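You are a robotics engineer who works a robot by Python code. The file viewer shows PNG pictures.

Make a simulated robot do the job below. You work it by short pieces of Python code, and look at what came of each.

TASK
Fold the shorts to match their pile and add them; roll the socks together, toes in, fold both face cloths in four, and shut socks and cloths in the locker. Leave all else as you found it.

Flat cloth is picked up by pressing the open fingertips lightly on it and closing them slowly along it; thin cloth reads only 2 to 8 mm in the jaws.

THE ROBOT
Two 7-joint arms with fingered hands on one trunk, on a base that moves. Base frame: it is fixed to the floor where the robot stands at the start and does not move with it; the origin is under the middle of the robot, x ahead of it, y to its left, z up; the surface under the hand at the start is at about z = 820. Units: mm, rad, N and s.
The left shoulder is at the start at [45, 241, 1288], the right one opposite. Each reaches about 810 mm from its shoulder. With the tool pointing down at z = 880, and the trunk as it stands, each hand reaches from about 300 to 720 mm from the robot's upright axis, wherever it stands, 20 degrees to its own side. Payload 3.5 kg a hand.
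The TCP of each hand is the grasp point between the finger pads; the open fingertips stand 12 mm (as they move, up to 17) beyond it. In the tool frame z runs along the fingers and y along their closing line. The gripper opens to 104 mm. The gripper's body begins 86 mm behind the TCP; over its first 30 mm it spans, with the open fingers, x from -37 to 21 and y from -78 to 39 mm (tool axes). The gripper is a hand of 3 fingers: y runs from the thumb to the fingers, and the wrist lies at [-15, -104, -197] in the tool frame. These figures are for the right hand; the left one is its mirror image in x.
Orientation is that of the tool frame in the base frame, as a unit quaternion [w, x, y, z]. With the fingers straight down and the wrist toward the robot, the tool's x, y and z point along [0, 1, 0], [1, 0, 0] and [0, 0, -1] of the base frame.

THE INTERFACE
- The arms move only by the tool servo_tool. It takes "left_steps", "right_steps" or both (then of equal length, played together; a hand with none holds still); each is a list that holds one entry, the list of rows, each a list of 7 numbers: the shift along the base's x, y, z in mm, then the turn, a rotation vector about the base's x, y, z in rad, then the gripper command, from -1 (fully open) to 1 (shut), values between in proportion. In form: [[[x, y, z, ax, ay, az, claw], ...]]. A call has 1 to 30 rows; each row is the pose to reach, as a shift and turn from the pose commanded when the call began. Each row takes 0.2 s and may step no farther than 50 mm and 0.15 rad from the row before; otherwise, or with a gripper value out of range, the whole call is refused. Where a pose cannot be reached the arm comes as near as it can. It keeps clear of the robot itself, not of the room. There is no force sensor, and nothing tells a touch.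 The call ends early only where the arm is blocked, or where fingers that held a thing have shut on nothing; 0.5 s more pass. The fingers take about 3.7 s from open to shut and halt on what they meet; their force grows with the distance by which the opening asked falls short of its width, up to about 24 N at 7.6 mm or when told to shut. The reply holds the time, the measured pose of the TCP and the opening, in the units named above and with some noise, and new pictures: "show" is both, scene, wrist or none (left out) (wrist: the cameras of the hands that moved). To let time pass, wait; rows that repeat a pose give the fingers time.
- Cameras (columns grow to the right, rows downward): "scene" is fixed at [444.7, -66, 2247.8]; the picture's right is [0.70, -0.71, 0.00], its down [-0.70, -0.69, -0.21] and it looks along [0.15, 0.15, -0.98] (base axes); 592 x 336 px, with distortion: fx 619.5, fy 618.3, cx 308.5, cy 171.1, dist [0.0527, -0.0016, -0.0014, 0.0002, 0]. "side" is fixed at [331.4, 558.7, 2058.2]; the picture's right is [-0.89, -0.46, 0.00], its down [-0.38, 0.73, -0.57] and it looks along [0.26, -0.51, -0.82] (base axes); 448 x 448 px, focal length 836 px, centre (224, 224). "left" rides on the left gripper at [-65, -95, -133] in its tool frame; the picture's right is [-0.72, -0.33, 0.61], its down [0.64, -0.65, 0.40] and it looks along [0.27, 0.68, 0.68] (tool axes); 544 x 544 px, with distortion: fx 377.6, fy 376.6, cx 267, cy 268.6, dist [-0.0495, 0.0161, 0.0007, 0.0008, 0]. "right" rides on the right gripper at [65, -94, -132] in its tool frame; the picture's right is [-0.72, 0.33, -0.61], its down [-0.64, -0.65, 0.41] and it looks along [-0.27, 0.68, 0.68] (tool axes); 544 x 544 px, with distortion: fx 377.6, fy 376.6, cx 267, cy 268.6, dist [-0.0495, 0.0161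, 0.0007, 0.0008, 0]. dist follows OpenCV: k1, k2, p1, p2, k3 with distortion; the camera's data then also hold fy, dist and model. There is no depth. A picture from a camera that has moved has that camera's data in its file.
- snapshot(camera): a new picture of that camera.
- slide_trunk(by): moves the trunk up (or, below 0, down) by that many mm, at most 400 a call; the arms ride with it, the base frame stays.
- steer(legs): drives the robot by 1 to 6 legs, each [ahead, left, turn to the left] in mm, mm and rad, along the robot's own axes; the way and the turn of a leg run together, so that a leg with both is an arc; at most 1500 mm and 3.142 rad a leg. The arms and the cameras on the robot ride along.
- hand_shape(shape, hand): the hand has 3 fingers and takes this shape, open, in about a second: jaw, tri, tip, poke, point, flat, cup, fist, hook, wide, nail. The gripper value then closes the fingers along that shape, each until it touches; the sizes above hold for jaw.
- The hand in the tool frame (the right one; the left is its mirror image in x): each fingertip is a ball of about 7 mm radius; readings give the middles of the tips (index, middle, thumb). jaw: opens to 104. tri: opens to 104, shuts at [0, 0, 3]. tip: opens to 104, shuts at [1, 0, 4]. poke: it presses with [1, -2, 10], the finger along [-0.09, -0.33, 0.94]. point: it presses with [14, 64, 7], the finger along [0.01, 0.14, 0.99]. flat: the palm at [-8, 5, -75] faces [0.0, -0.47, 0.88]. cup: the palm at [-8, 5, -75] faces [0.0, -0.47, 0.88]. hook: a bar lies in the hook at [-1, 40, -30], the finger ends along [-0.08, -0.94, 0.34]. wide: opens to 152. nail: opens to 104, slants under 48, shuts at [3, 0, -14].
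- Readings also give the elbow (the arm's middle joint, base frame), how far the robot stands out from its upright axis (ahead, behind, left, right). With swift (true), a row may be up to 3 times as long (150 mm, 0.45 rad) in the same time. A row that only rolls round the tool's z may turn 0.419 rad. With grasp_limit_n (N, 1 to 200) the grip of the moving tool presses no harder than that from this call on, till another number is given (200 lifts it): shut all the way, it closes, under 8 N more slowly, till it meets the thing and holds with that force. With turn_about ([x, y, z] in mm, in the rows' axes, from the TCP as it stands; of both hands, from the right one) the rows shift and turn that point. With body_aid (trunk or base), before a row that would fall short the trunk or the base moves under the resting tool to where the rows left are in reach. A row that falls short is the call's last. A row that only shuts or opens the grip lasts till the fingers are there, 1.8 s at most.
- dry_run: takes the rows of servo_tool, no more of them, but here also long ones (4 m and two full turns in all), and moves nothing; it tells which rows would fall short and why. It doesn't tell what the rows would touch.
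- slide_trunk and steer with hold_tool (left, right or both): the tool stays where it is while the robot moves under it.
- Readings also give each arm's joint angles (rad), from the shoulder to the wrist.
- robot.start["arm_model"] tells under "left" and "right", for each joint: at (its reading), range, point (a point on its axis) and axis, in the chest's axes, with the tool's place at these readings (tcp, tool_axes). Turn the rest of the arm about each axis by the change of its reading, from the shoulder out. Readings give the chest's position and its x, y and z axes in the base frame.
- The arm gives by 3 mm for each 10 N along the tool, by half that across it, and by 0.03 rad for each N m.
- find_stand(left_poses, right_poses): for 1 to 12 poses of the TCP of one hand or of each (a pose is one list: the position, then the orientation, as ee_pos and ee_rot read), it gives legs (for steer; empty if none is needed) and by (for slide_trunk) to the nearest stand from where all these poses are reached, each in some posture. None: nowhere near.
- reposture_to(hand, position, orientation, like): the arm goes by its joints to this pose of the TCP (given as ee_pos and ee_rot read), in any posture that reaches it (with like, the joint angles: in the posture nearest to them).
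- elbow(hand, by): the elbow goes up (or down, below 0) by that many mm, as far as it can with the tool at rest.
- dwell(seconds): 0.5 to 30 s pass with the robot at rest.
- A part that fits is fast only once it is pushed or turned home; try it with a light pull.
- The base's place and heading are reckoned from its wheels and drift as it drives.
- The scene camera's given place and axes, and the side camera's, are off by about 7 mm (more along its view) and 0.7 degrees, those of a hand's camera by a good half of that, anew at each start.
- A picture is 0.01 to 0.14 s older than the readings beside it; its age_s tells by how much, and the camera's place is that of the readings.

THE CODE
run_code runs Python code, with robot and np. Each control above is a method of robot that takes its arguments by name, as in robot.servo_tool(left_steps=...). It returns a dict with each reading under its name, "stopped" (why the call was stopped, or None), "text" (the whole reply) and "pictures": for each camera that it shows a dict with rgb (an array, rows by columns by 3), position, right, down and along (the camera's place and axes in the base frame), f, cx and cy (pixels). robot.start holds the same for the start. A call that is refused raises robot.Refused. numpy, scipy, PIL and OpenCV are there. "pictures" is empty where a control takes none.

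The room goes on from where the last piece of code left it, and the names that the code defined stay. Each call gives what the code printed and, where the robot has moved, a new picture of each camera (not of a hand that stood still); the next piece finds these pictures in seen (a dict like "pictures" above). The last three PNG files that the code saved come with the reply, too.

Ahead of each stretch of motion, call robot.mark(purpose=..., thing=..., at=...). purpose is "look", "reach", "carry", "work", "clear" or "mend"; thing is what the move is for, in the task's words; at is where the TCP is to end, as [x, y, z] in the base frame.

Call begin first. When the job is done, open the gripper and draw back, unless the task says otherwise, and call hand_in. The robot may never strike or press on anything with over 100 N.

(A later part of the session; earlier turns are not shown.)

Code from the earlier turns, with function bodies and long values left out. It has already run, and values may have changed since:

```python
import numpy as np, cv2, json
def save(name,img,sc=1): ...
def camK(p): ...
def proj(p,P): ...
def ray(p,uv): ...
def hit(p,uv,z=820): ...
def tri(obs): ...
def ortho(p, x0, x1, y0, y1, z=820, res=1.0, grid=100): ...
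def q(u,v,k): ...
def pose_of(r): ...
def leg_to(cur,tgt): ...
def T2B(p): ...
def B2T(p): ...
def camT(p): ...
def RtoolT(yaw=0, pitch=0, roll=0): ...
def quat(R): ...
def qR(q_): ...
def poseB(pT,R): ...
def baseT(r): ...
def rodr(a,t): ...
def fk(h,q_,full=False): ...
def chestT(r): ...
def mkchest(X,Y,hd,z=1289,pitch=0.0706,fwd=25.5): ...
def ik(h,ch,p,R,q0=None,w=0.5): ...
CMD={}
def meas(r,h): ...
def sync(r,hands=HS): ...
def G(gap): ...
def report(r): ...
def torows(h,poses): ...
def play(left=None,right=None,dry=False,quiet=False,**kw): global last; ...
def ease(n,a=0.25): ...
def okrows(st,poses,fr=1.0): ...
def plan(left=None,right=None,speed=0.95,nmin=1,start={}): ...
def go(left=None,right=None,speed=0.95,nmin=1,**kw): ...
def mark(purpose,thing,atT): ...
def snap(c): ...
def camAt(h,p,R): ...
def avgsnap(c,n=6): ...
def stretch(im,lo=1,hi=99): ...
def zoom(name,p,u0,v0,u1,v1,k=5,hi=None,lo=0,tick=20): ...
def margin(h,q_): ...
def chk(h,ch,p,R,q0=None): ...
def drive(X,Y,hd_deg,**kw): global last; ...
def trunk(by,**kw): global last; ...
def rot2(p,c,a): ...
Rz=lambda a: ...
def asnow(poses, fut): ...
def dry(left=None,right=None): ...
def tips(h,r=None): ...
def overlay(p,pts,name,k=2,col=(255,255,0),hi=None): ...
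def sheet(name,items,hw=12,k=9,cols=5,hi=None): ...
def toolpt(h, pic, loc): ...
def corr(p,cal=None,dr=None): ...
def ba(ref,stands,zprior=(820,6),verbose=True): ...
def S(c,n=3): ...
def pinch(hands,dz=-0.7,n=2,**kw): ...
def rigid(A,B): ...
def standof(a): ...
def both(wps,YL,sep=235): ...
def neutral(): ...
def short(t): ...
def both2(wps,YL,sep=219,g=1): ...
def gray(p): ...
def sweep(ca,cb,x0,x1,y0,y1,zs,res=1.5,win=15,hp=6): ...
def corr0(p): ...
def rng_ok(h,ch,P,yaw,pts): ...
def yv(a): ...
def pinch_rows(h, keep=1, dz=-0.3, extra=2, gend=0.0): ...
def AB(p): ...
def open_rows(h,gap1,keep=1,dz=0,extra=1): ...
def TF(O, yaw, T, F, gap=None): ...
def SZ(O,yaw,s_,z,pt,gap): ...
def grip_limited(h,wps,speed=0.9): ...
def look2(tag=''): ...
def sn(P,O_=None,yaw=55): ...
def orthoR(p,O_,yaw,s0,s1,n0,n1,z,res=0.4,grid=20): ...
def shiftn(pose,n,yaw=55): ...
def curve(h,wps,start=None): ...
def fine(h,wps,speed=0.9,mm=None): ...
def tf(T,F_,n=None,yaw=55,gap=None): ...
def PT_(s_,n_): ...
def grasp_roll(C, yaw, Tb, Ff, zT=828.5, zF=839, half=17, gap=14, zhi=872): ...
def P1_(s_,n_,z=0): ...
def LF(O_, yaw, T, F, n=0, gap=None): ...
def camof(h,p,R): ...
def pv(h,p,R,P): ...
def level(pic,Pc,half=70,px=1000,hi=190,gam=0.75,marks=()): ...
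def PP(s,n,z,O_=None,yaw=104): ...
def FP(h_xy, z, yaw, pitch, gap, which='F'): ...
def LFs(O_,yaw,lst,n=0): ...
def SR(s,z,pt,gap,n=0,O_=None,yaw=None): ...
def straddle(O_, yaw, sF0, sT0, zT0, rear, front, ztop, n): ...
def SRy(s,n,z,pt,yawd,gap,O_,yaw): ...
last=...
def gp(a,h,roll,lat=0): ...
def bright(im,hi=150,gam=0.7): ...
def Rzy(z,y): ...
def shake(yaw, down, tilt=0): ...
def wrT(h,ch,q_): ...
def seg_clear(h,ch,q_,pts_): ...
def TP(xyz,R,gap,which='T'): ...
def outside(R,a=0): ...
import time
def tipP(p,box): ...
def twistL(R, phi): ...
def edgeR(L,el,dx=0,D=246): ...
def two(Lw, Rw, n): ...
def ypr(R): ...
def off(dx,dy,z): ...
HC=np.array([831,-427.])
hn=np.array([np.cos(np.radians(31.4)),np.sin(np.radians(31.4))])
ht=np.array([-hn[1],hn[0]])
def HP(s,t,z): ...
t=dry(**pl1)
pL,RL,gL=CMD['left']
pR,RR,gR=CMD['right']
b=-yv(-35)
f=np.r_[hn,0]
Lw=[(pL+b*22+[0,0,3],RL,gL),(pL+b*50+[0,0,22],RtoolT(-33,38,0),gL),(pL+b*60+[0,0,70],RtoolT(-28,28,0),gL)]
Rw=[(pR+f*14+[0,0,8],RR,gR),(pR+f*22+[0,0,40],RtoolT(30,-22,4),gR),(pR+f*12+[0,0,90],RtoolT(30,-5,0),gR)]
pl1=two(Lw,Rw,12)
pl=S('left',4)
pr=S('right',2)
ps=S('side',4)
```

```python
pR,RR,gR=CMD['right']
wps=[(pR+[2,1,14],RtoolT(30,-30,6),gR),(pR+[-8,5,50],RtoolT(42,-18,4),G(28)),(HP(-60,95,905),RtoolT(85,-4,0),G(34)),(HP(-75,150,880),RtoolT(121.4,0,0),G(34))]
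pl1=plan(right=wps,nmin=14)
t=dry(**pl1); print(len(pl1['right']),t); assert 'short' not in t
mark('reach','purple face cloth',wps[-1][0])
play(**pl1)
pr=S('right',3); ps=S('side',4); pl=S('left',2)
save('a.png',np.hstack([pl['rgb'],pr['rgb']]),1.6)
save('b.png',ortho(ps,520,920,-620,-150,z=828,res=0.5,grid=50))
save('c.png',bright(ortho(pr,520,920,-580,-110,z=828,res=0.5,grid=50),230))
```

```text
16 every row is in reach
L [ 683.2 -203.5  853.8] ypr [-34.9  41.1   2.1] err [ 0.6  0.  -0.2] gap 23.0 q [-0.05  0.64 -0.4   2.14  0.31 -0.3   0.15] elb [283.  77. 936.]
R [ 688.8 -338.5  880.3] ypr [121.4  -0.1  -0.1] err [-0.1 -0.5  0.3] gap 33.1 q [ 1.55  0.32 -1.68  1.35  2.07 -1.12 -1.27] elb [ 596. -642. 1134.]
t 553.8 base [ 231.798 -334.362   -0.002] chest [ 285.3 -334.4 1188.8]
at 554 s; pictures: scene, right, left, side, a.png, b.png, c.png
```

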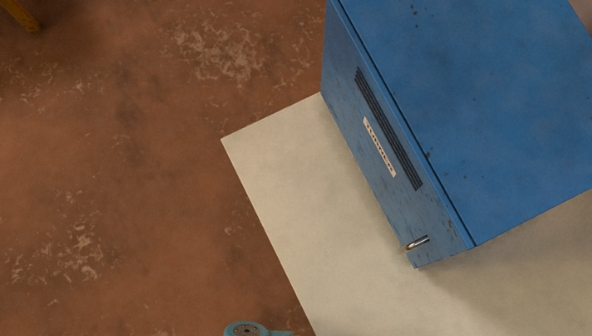

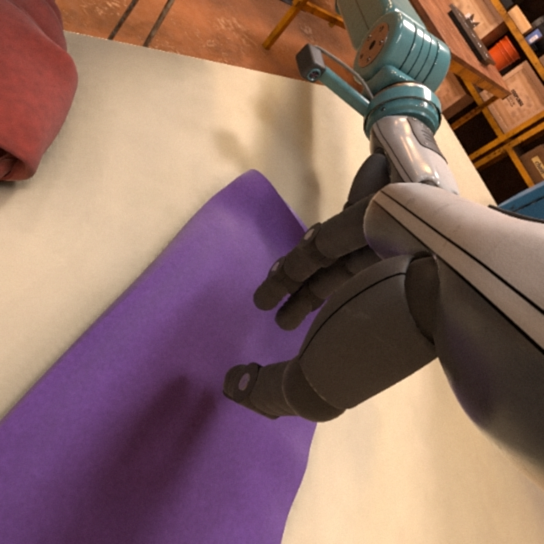

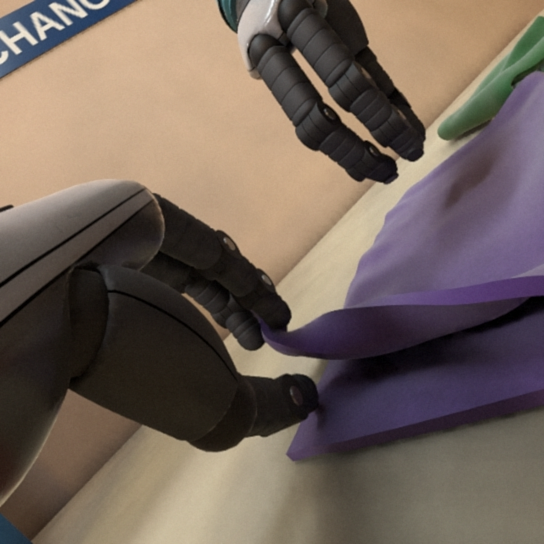

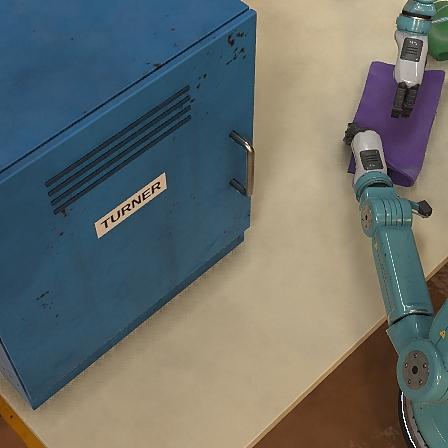

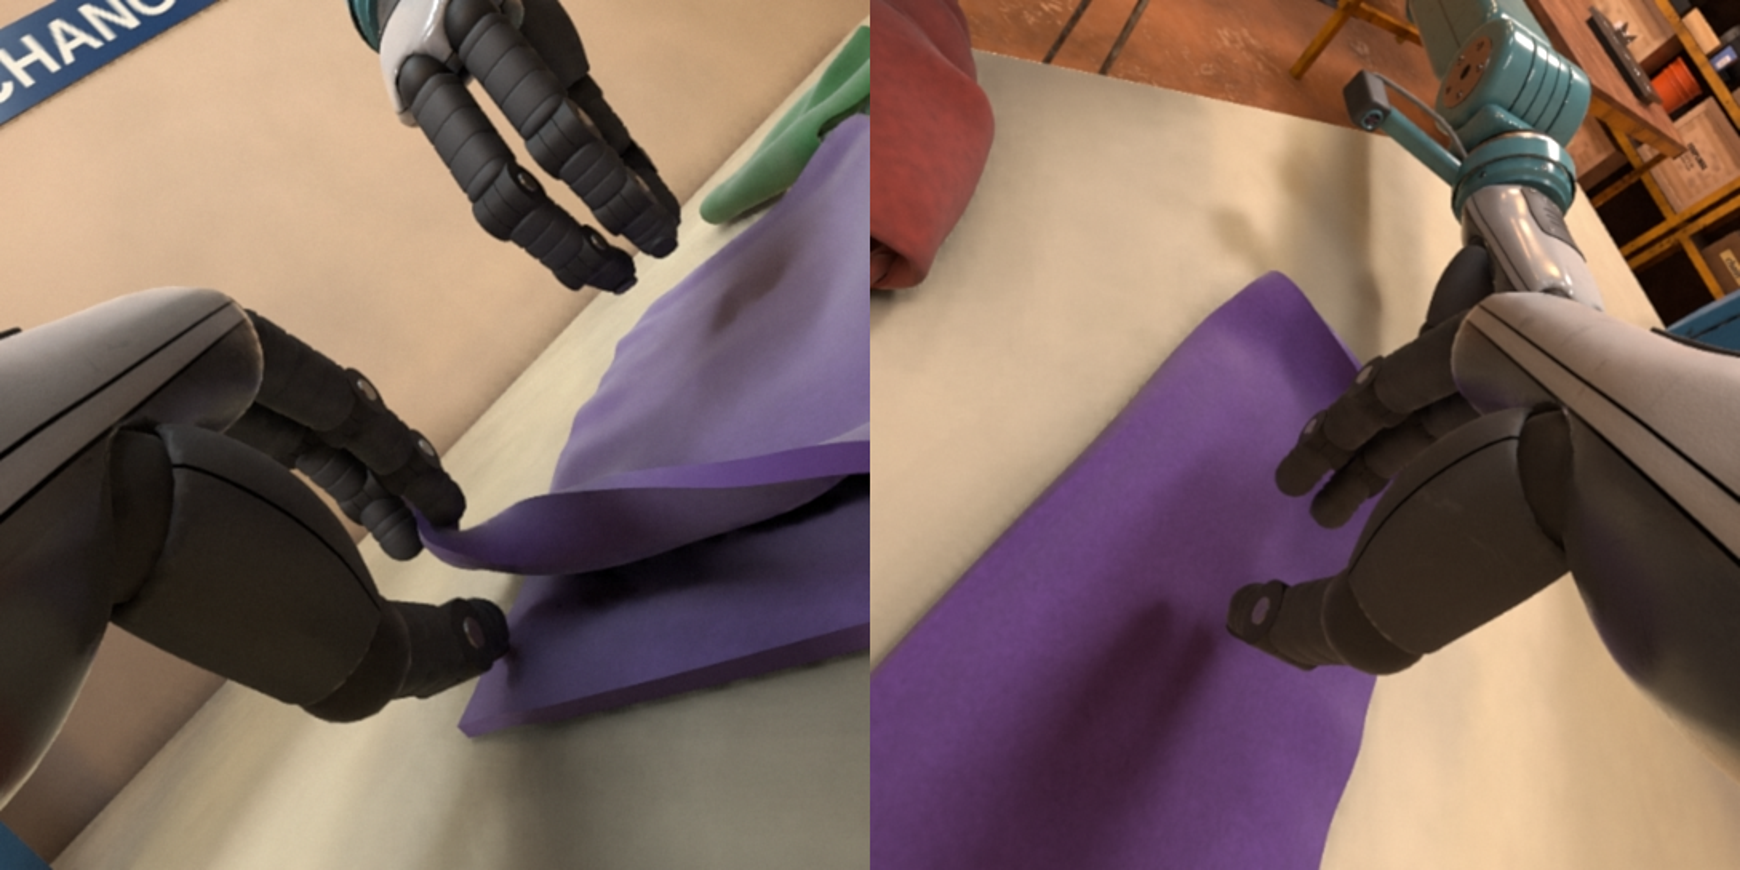

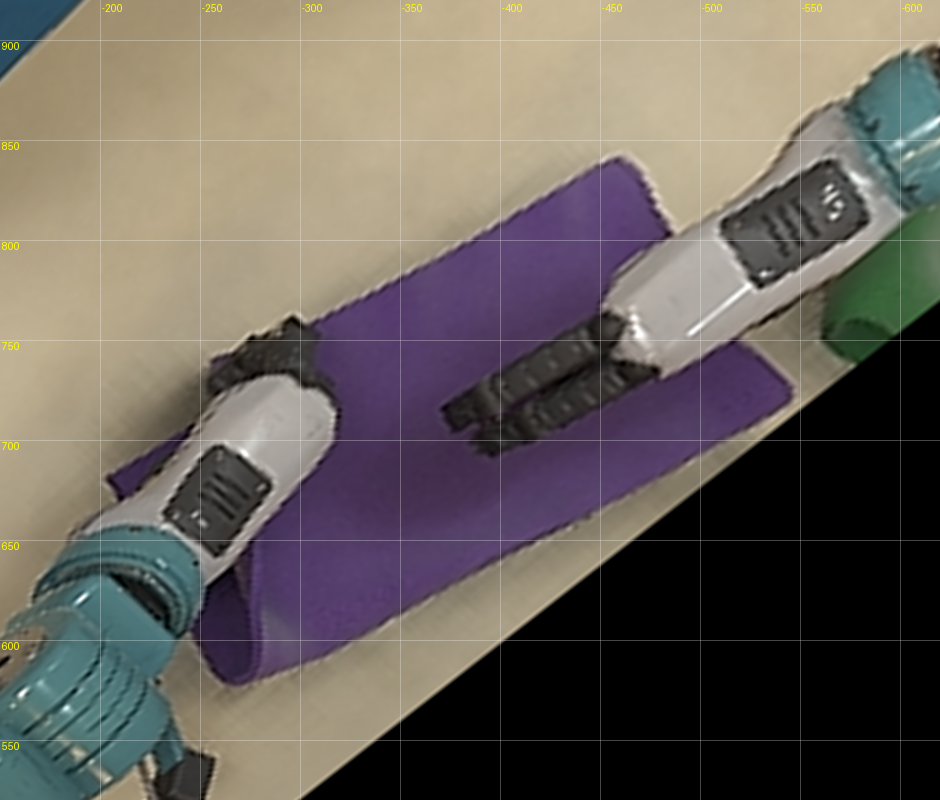

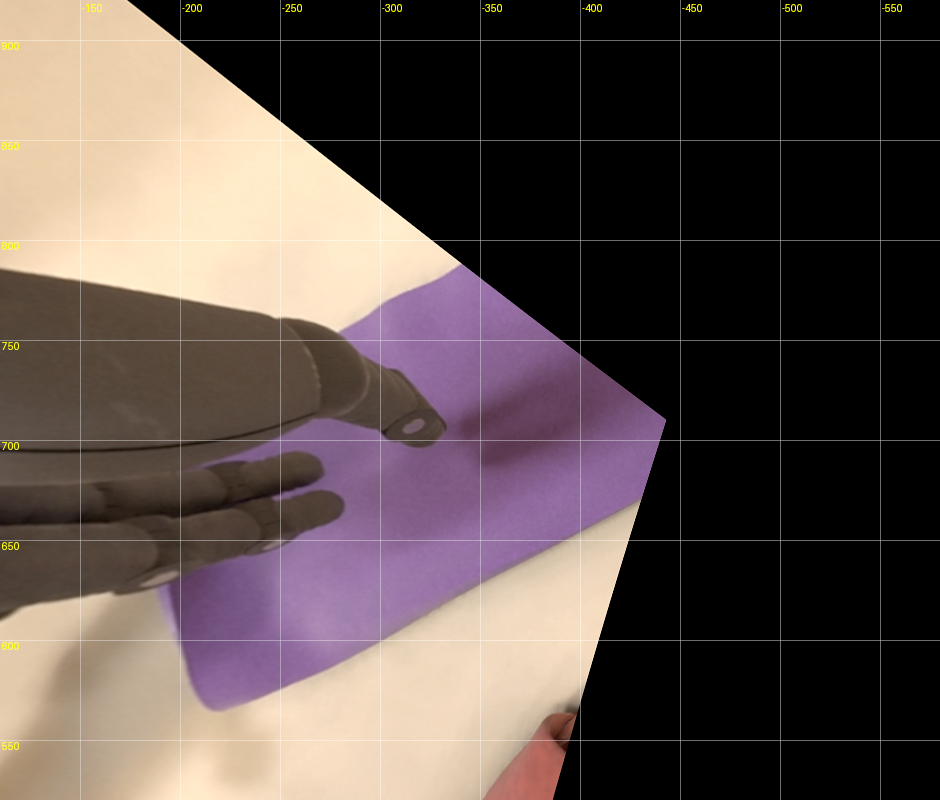

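```python
PC=HP(-64,152,833.5); RC=RtoolT(119.5,0.5,0)
rows=fine('right',[(np.r_[PC[:2],850],RC,G(34)),(PC,RC,G(34))],mm=8)
mark('reach','purple face cloth',PC)
play(right=rows)
pL,RL,gL=CMD['left']
wps=[(pL+[-26,30,-2],RtoolT(-35,38,2),gL),(pL+[-40,62,10],RtoolT(-35,34,2),gL),(pL+[-44,80,32],RtoolT(-33,30,0),gL)]
rows=fine('left',wps,mm=10)
t=dry(left=rows); print(t); assert 'short' not in t
mark('clear','purple face cloth',wps[-1][0])
play(left=rows)
time.sleep(1)
pr=S('right',2); ps=S('side',4); pl=S('left',2)
save('a.png',np.hstack([pl['rgb'],pr['rgb']]),1.6)
save('b.png',ortho(ps,520,920,-620,-150,z=828,res=0.5,grid=50))
```

```text
L [ 682.9 -203.8  853.9] ypr [-35.   41.1   2.1] err [ 0.2 -0.2 -0.1] gap 25.0 q [-0.05  0.64 -0.4   2.14  0.31 -0.3   0.15] elb [283.  77. 937.]
R [ 696.9 -330.3  836.8] ypr [119.6   0.5  -0.3] err [-0.2  0.3  3.3] gap 34.3 q [ 1.45  0.26 -1.68  1.23  2.04 -1.08 -1.34] elb [ 592. -626. 1106.]
t 555.7 base [ 231.798 -334.362   -0.002] chest [ 284.8 -334.5 1188.9]
every row is in reach
L [ 638.3 -123.9  886.2] ypr [-32.9  29.9   0.2] err [-0.4 -0.4  0.2] gap 23.4 q [-0.28  0.99 -0.12  2.38  0.49 -0.44  0.32] elb [ 263.  157. 1021.]
R [ 696.9 -330.5  837.1] ypr [119.6   0.5  -0.3] err [-0.3  0.1  3.6] gap 33.1 q [ 1.45  0.26 -1.67  1.23  2.04 -1.08 -1.34] elb [ 592. -626. 1106.]
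t 558.8 base [ 231.798 -334.362   -0.002] chest [ 284.8 -334.4 1188.8]
at 559 s; pictures: scene, right, left, side, a.png, b.png
```

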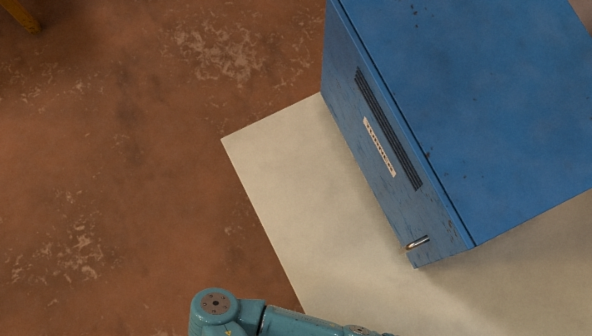

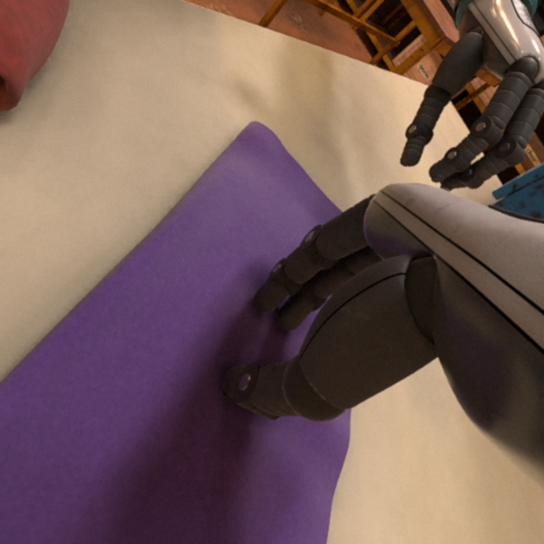

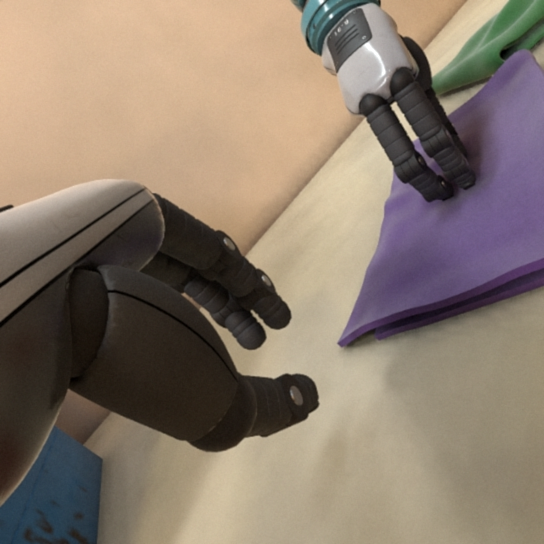

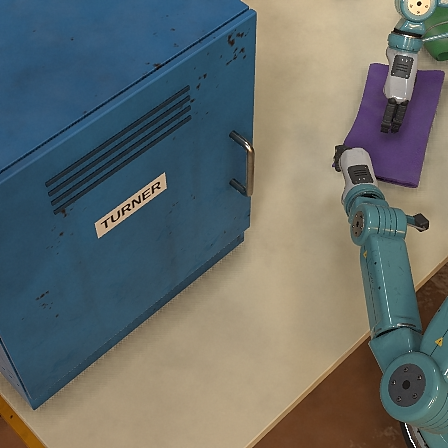

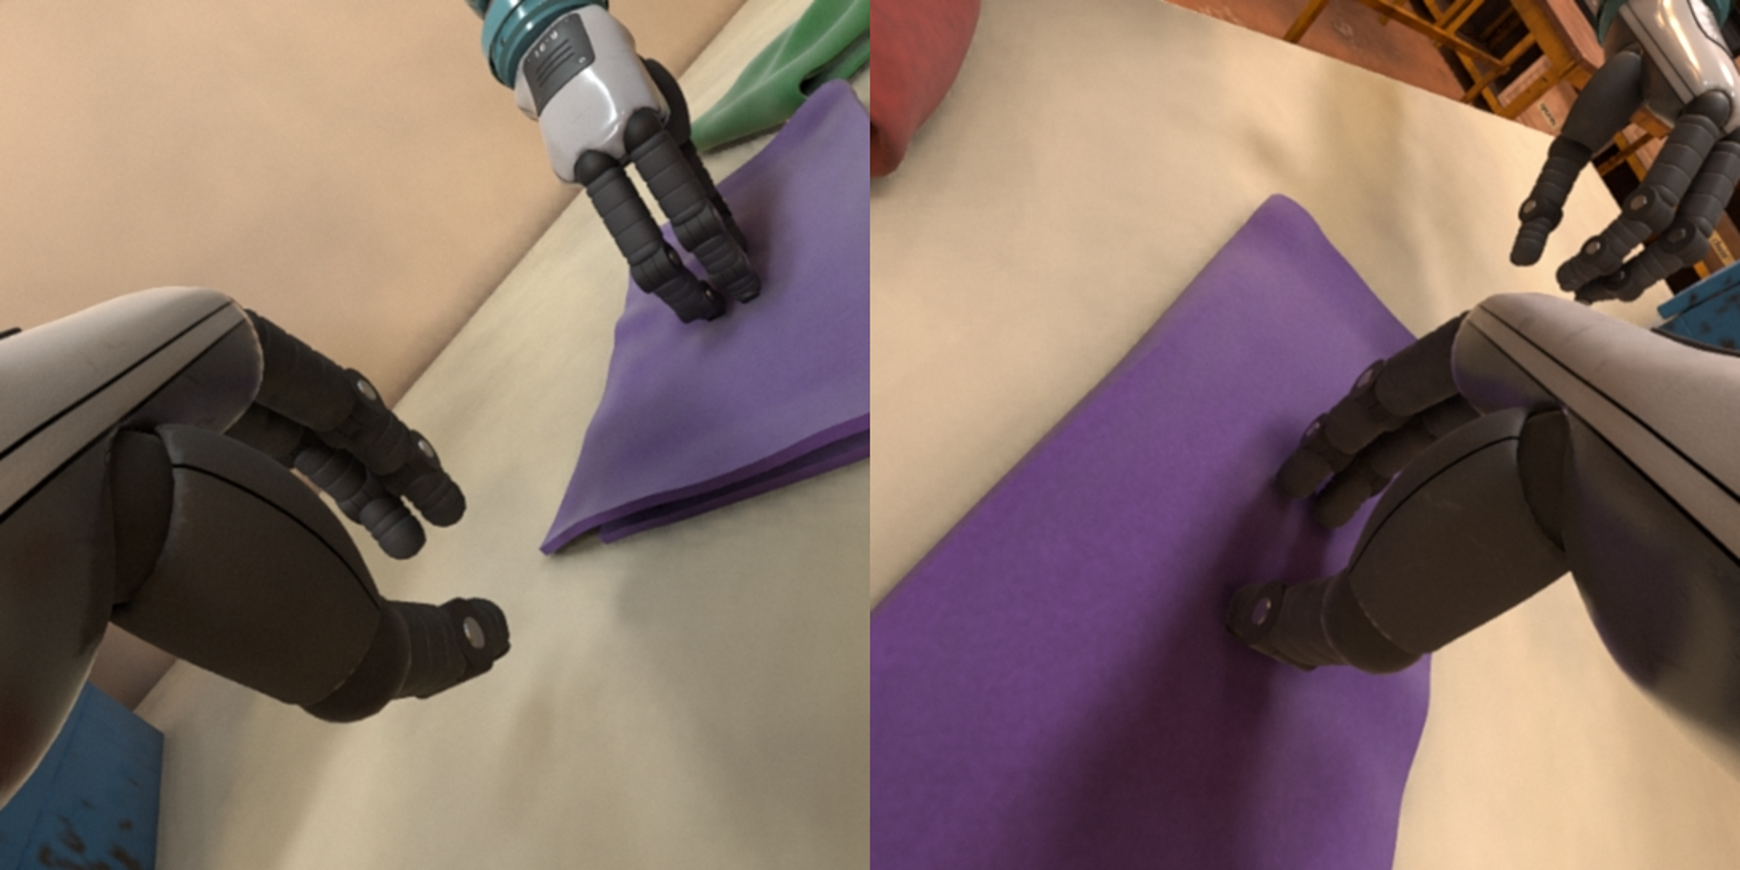

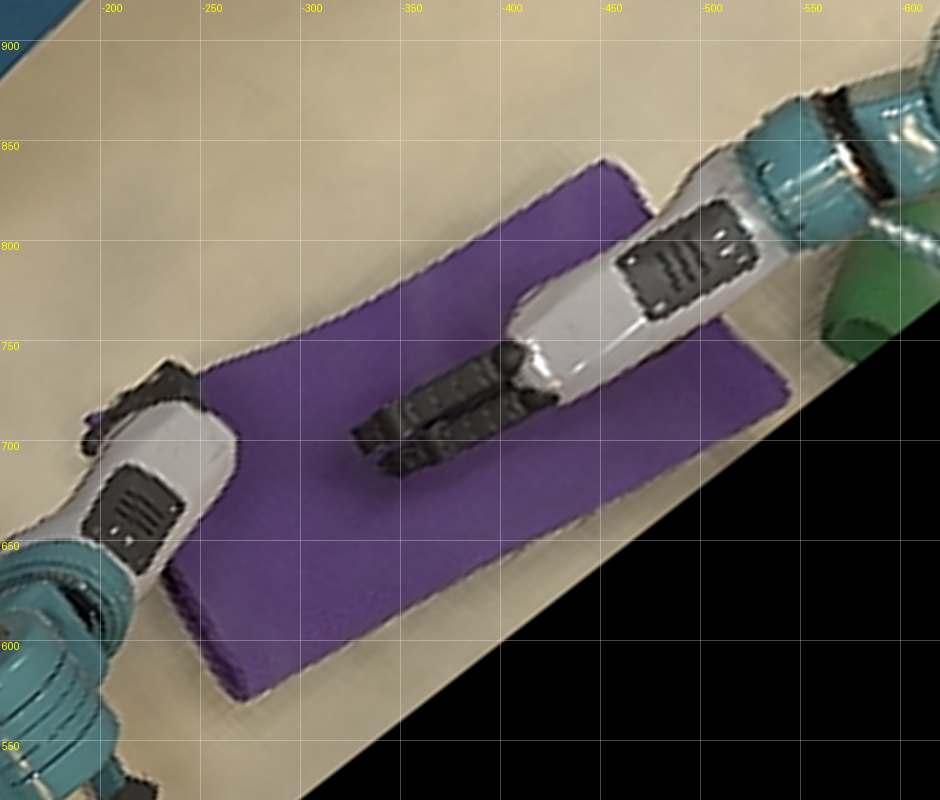

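```python
def st(P): d=np.array(P[:2])-HC; return np.round([d@hn,d@ht])
for nm,uv,z in [('top',(339,344),827),('bot',(377,338),823),('top edge',(450,303),831),('bot edge',(450,317),822),('top edge2',(540,260),833),('bot edge2',(540,289),822),('far edge',(385,205),828)]:
    P=hit(pl,uv,z); print(nm,P.round(0),st(P))
save('a.png',bright(ortho(pl,560,860,-420,-100,z=826,res=0.35,grid=50),190))
save('b.png',level(pl,(680,-190,828),half=70,px=1000,hi=150))
```

```text
top [ 693. -161.  827.] [ 21. 299.]
bot [ 668. -173.  823.] [ -6. 302.]
top edge [ 622. -196.  831.] [-58. 306.]
bot edge [ 627. -194.  822.] [-53. 305.]
top edge2 [ 586. -221.  833.] [-102.  303.]
bot edge2 [ 589. -214.  822.] [-96. 308.]
far edge [ 769. -314.  828.] [  6. 129.]
at 559 s; pictures: a.png, b.png
```

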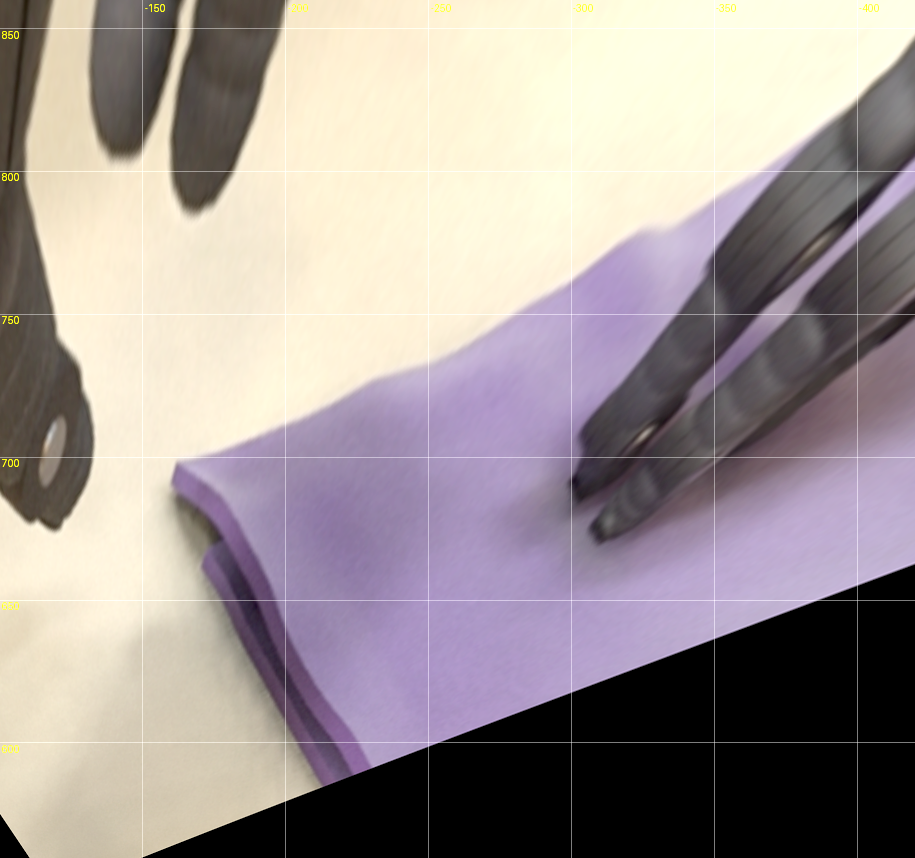

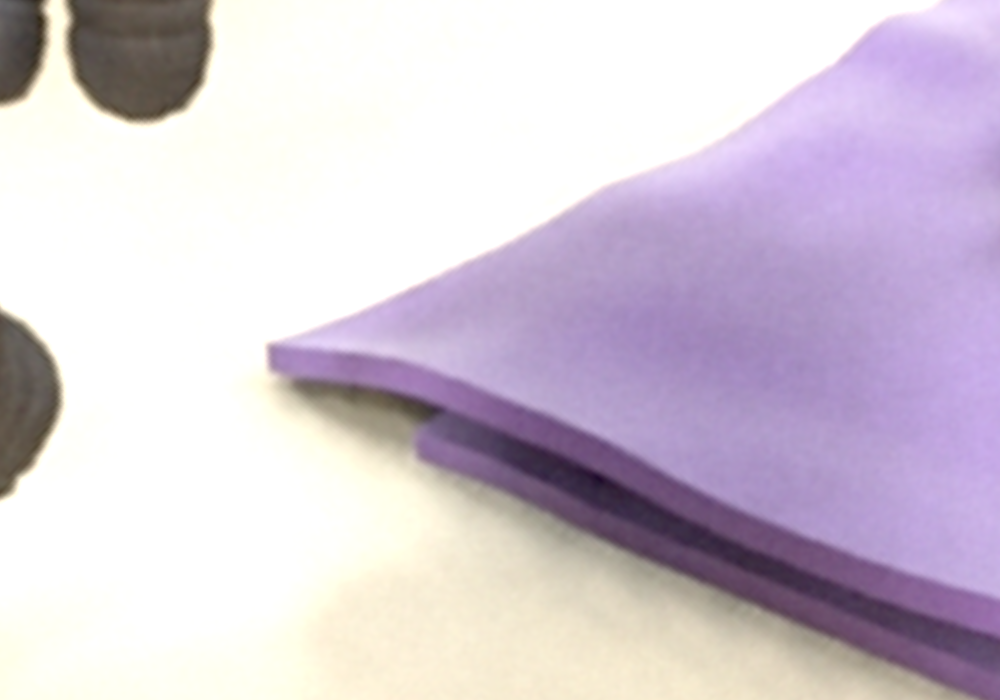

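```python
mark('work','purple face cloth',CMD['right'][0]+[0,0,180])
play(right=pinch_rows('right',keep=0,dz=0.3,extra=4))
p,R,g=CMD['right']
play(right=fine('right',[(p+[0,0,25],R,1.0),(p+[0,0,80],R,1.0)],mm=14))
pr=S('right',2); ps=S('side',3); pl=S('left',2)
save('a.png',np.hstack([pl['rgb'],pr['rgb']]),1.6)
save('b.png',ps['rgb'][20:220,300:448],5)
```

```text
L [ 638.6 -123.8  885.9] ypr [-32.9  29.9   0.2] err [-0.1 -0.3 -0.1] gap 23.4 q [-0.28  0.99 -0.12  2.38  0.49 -0.44  0.32] elb [ 263.  157. 1021.]
R [ 697.6 -330.   836.7] ypr [119.5   0.7  -0.4] err [0.4 0.6 2.9] gap 9.4 q [ 1.45  0.26 -1.67  1.23  2.04 -1.08 -1.34] elb [ 592. -626. 1105.]
t 561.6 base [ 231.798 -334.362   -0.002] chest [ 285.1 -334.2 1188.8]
L [ 638.8 -123.9  885.9] ypr [-32.9  29.9   0.2] err [ 0.2 -0.4 -0.1] gap 23.4 q [-0.28  0.99 -0.12  2.38  0.49 -0.44  0.32] elb [ 263.  157. 1020.]
R [ 697.2 -331.8  913.7] ypr [119.6   0.6  -0.2] err [ 0.1 -1.2 -0.1] gap 3.1 q [ 1.6   0.31 -1.65  1.35  2.1  -1.14 -1.22] elb [ 599. -641. 1150.]
t 563.5 base [ 231.798 -334.362   -0.002] chest [ 285.5 -334.4 1188.4]
at 564 s; pictures: scene, right, side, a.png, b.png
```

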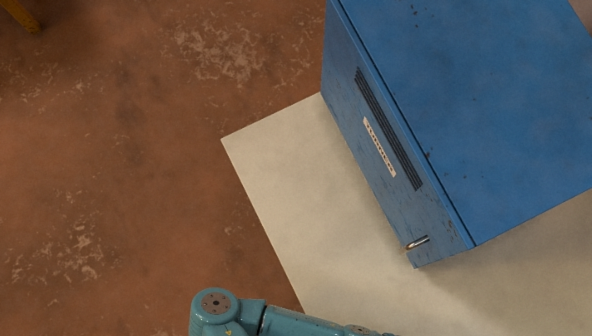

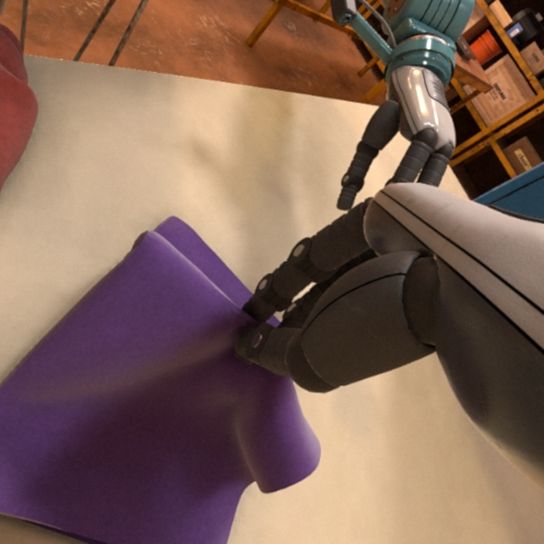

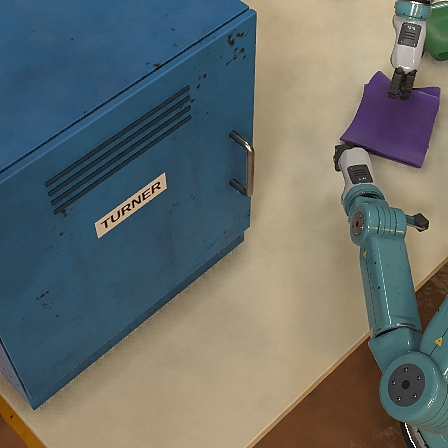

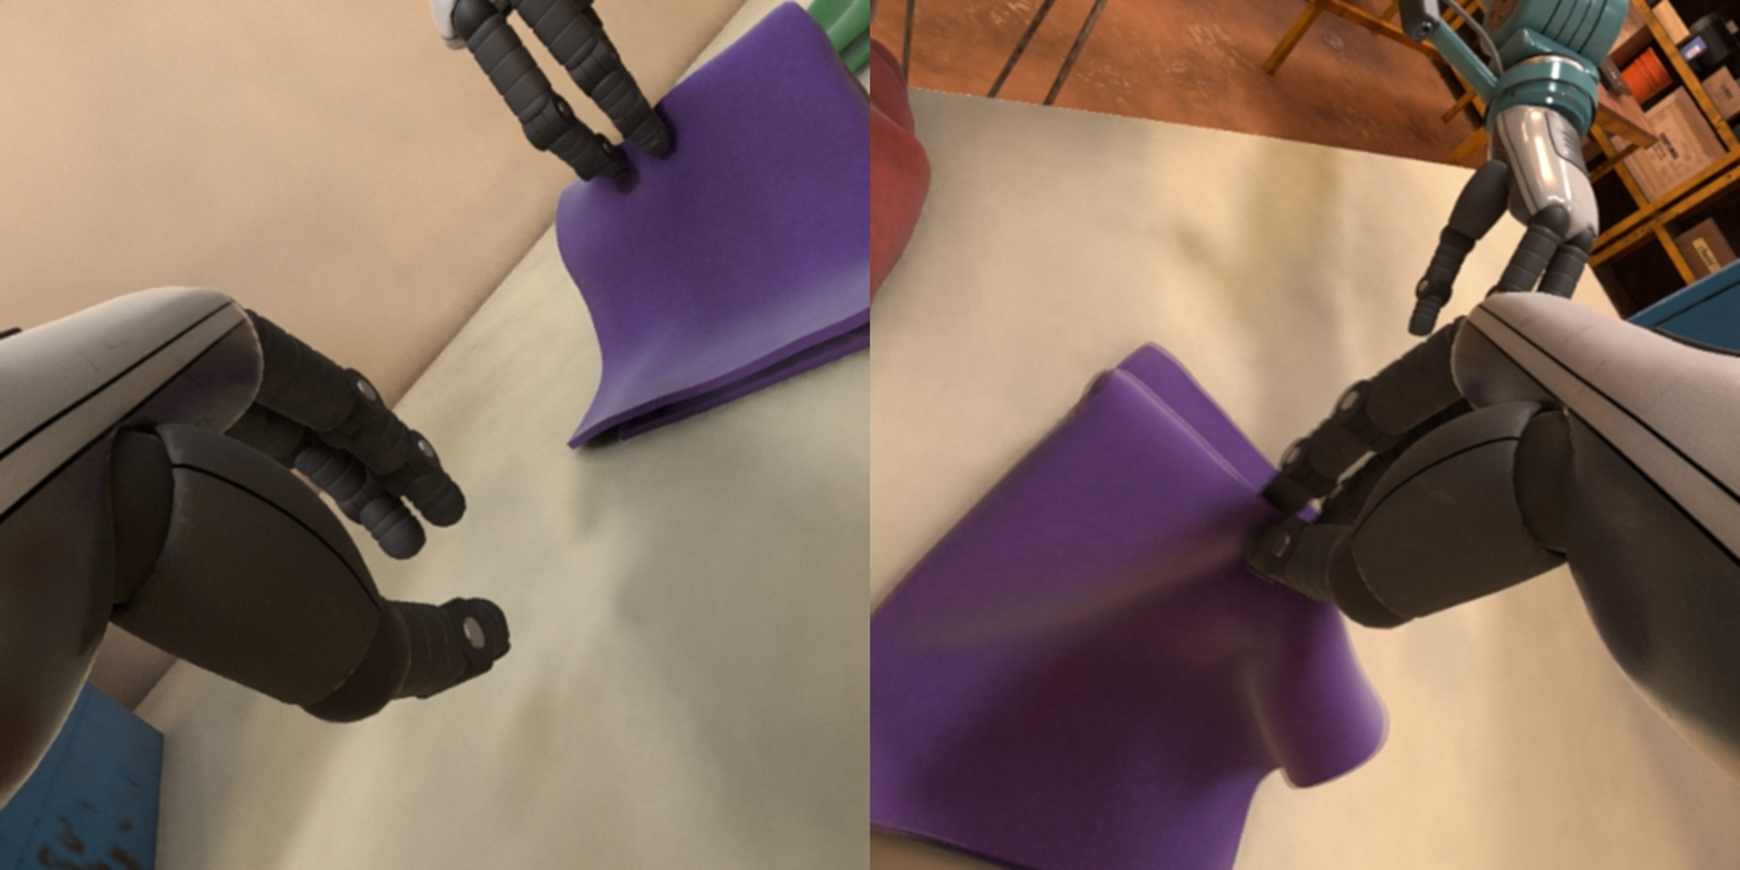

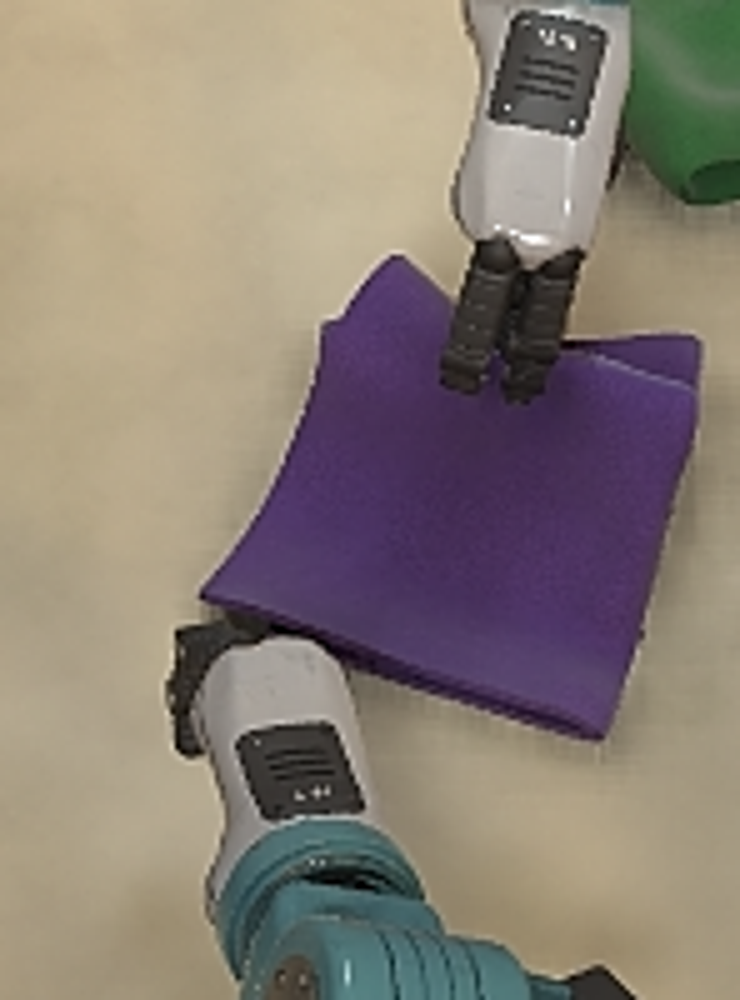

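```python
p,R,g=CMD['right']
mark('work','purple face cloth',p+[0,0,75])
play(right=fine('right',[(p+[0,0,75],R,1.0)],mm=16))
time.sleep(1.5)
pr=S('right',2); ps=S('side',3); pl=S('left',2)
save('a.png',level(pl,(697,-331,900),half=130,px=1000,hi=170))
save('b.png',ps['rgb'][0:200,300:448],5)
save('c.png',pr['rgb'],2)
```

```text
L [ 638.7 -123.9  885.9] ypr [-32.9  29.9   0.2] err [ 0.  -0.3 -0.1] gap 23.4 q [-0.28  0.99 -0.12  2.38  0.49 -0.44  0.32] elb [ 263.  157. 1020.]
R [ 697.  -331.4  988.7] ypr [119.6   0.4  -0.3] err [-0.2 -0.8 -0.1] gap 1.2 q [ 1.73  0.33 -1.59  1.39  2.17 -1.24 -1.14] elb [ 600. -645. 1189.]
t 565.8 base [ 231.798 -334.362   -0.002] chest [ 285.5 -334.4 1187.9]
at 569 s; pictures: scene, right, side, a.png, b.png, c.png
```

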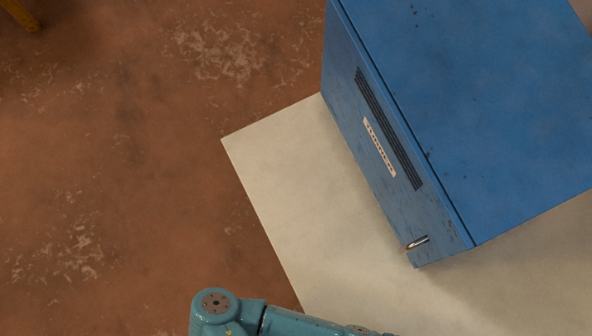

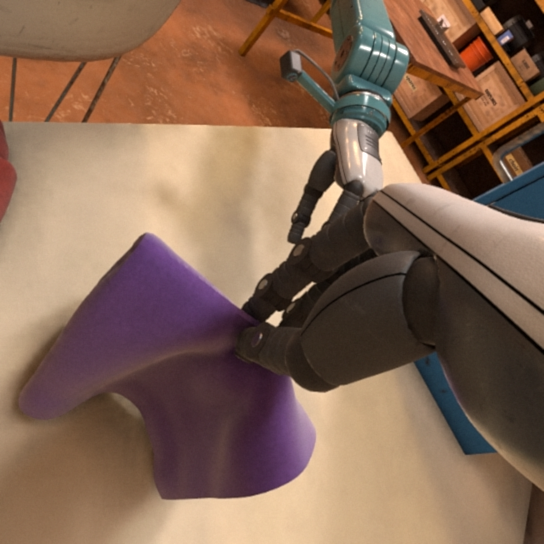

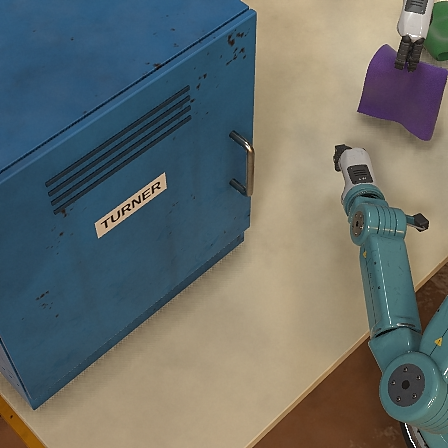

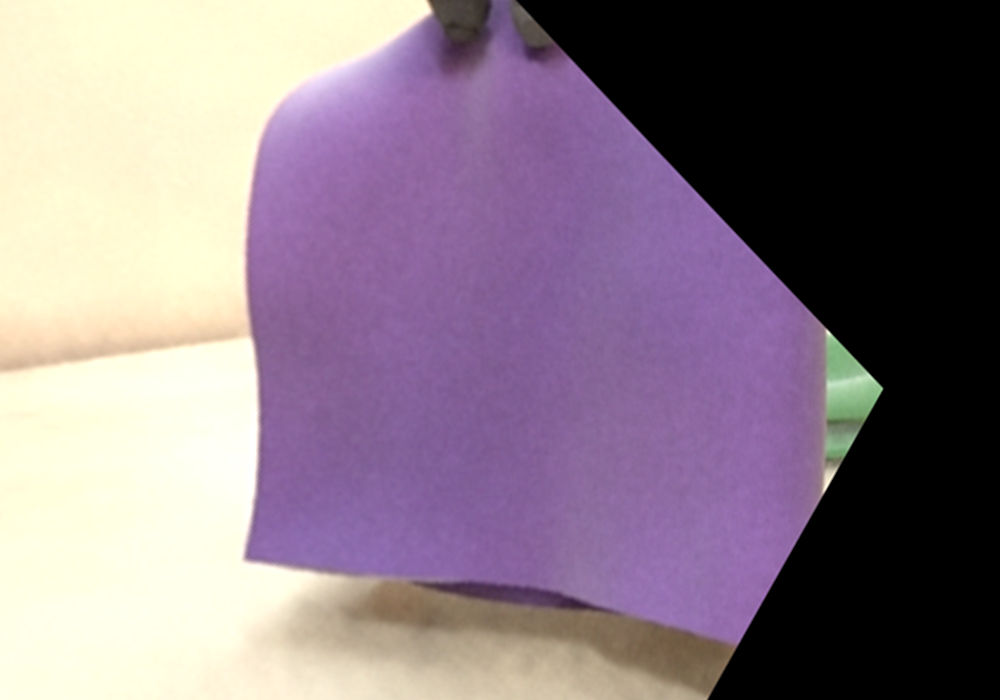

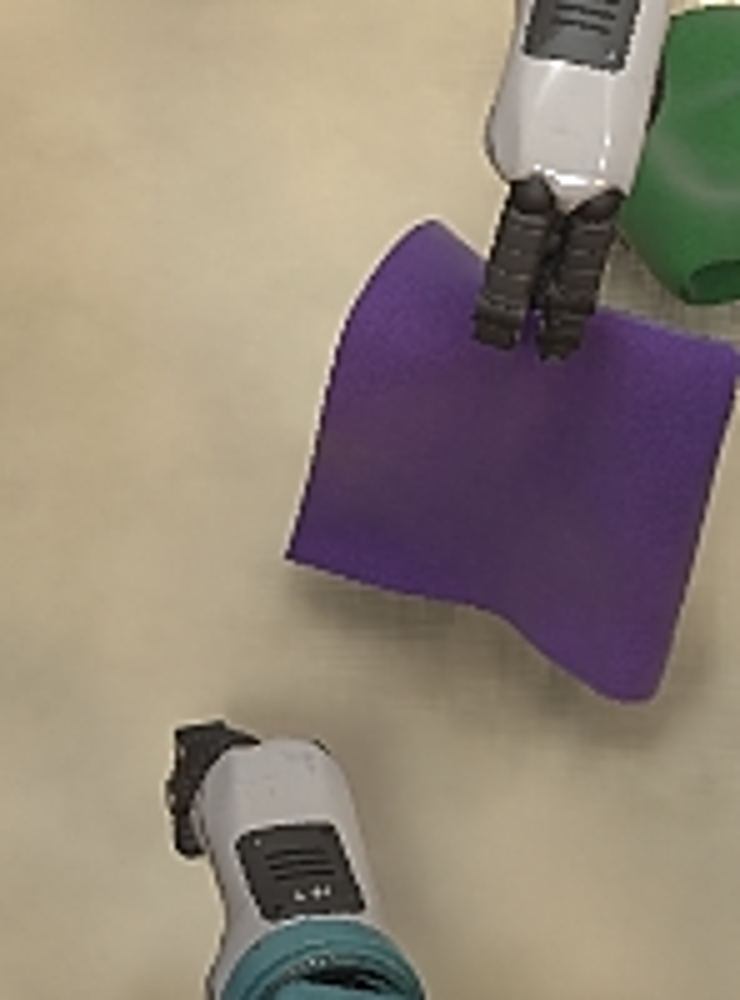

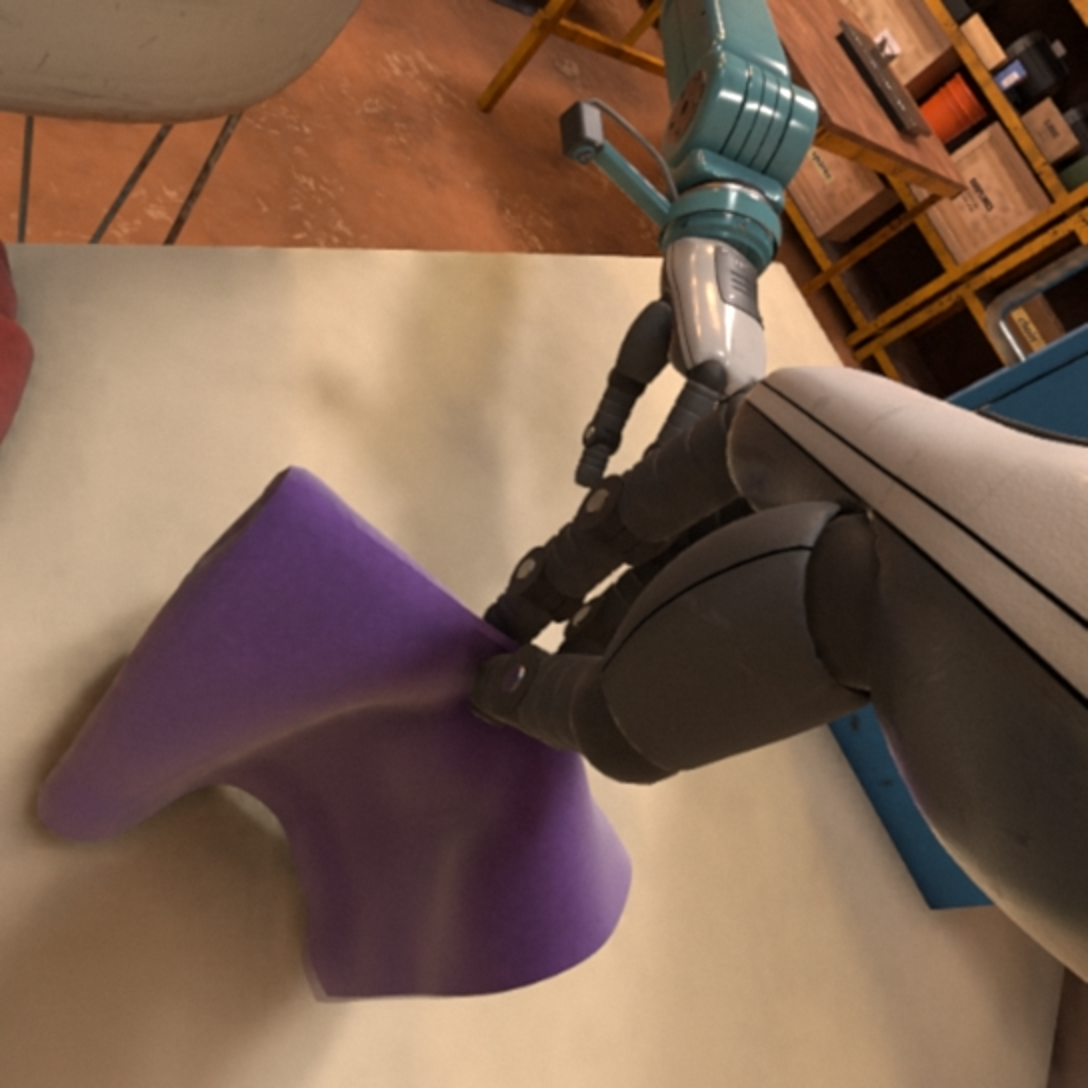

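```python
dv=yv(119.5); B0=np.array([757,-437,824.])
def DP(d,h,pt): return (B0+dv*d+[0,0,h],RtoolT(119.5,pt,0),1.0)
wps=[DP(60,186,0),DP(0,175,0),DP(22,152,-2),DP(70,128,-8),DP(112,96,-14)]
rows=fine('right',wps,mm=22)
t=dry(right=rows); print(len(rows),t); assert 'short' not in t
mark('work','purple face cloth',wps[-1][0])
play(right=rows)
time.sleep(1)
pr=S('right',2); ps=S('side',3); pl=S('left',2)
save('a.png',level(pl,(715,-360,870),half=130,px=1000,hi=170))
save('b.png',ps['rgb'][0:200,300:448],5)
save('c.png',pr['rgb'],2)
```

```text
17 every row is in reach
L [ 638.8 -123.9  885.9] ypr [-32.9  29.9   0.2] err [ 0.2 -0.4 -0.1] gap 23.4 q [-0.28  0.99 -0.12  2.38  0.49 -0.44  0.32] elb [ 263.  157. 1020.]
R [ 701.7 -340.2  919.7] ypr [119.4 -13.8  -0.1] err [-0.2 -0.7 -0.3] gap 0.8 q [ 1.72  0.24 -1.75  1.41  1.96 -1.17 -1.02] elb [ 605. -620. 1183.]
t 572.9 base [ 231.798 -334.362   -0.002] chest [ 285.6 -334.4 1187.8]
at 573 s; pictures: scene, right, side, a.png, b.png, c.png
```

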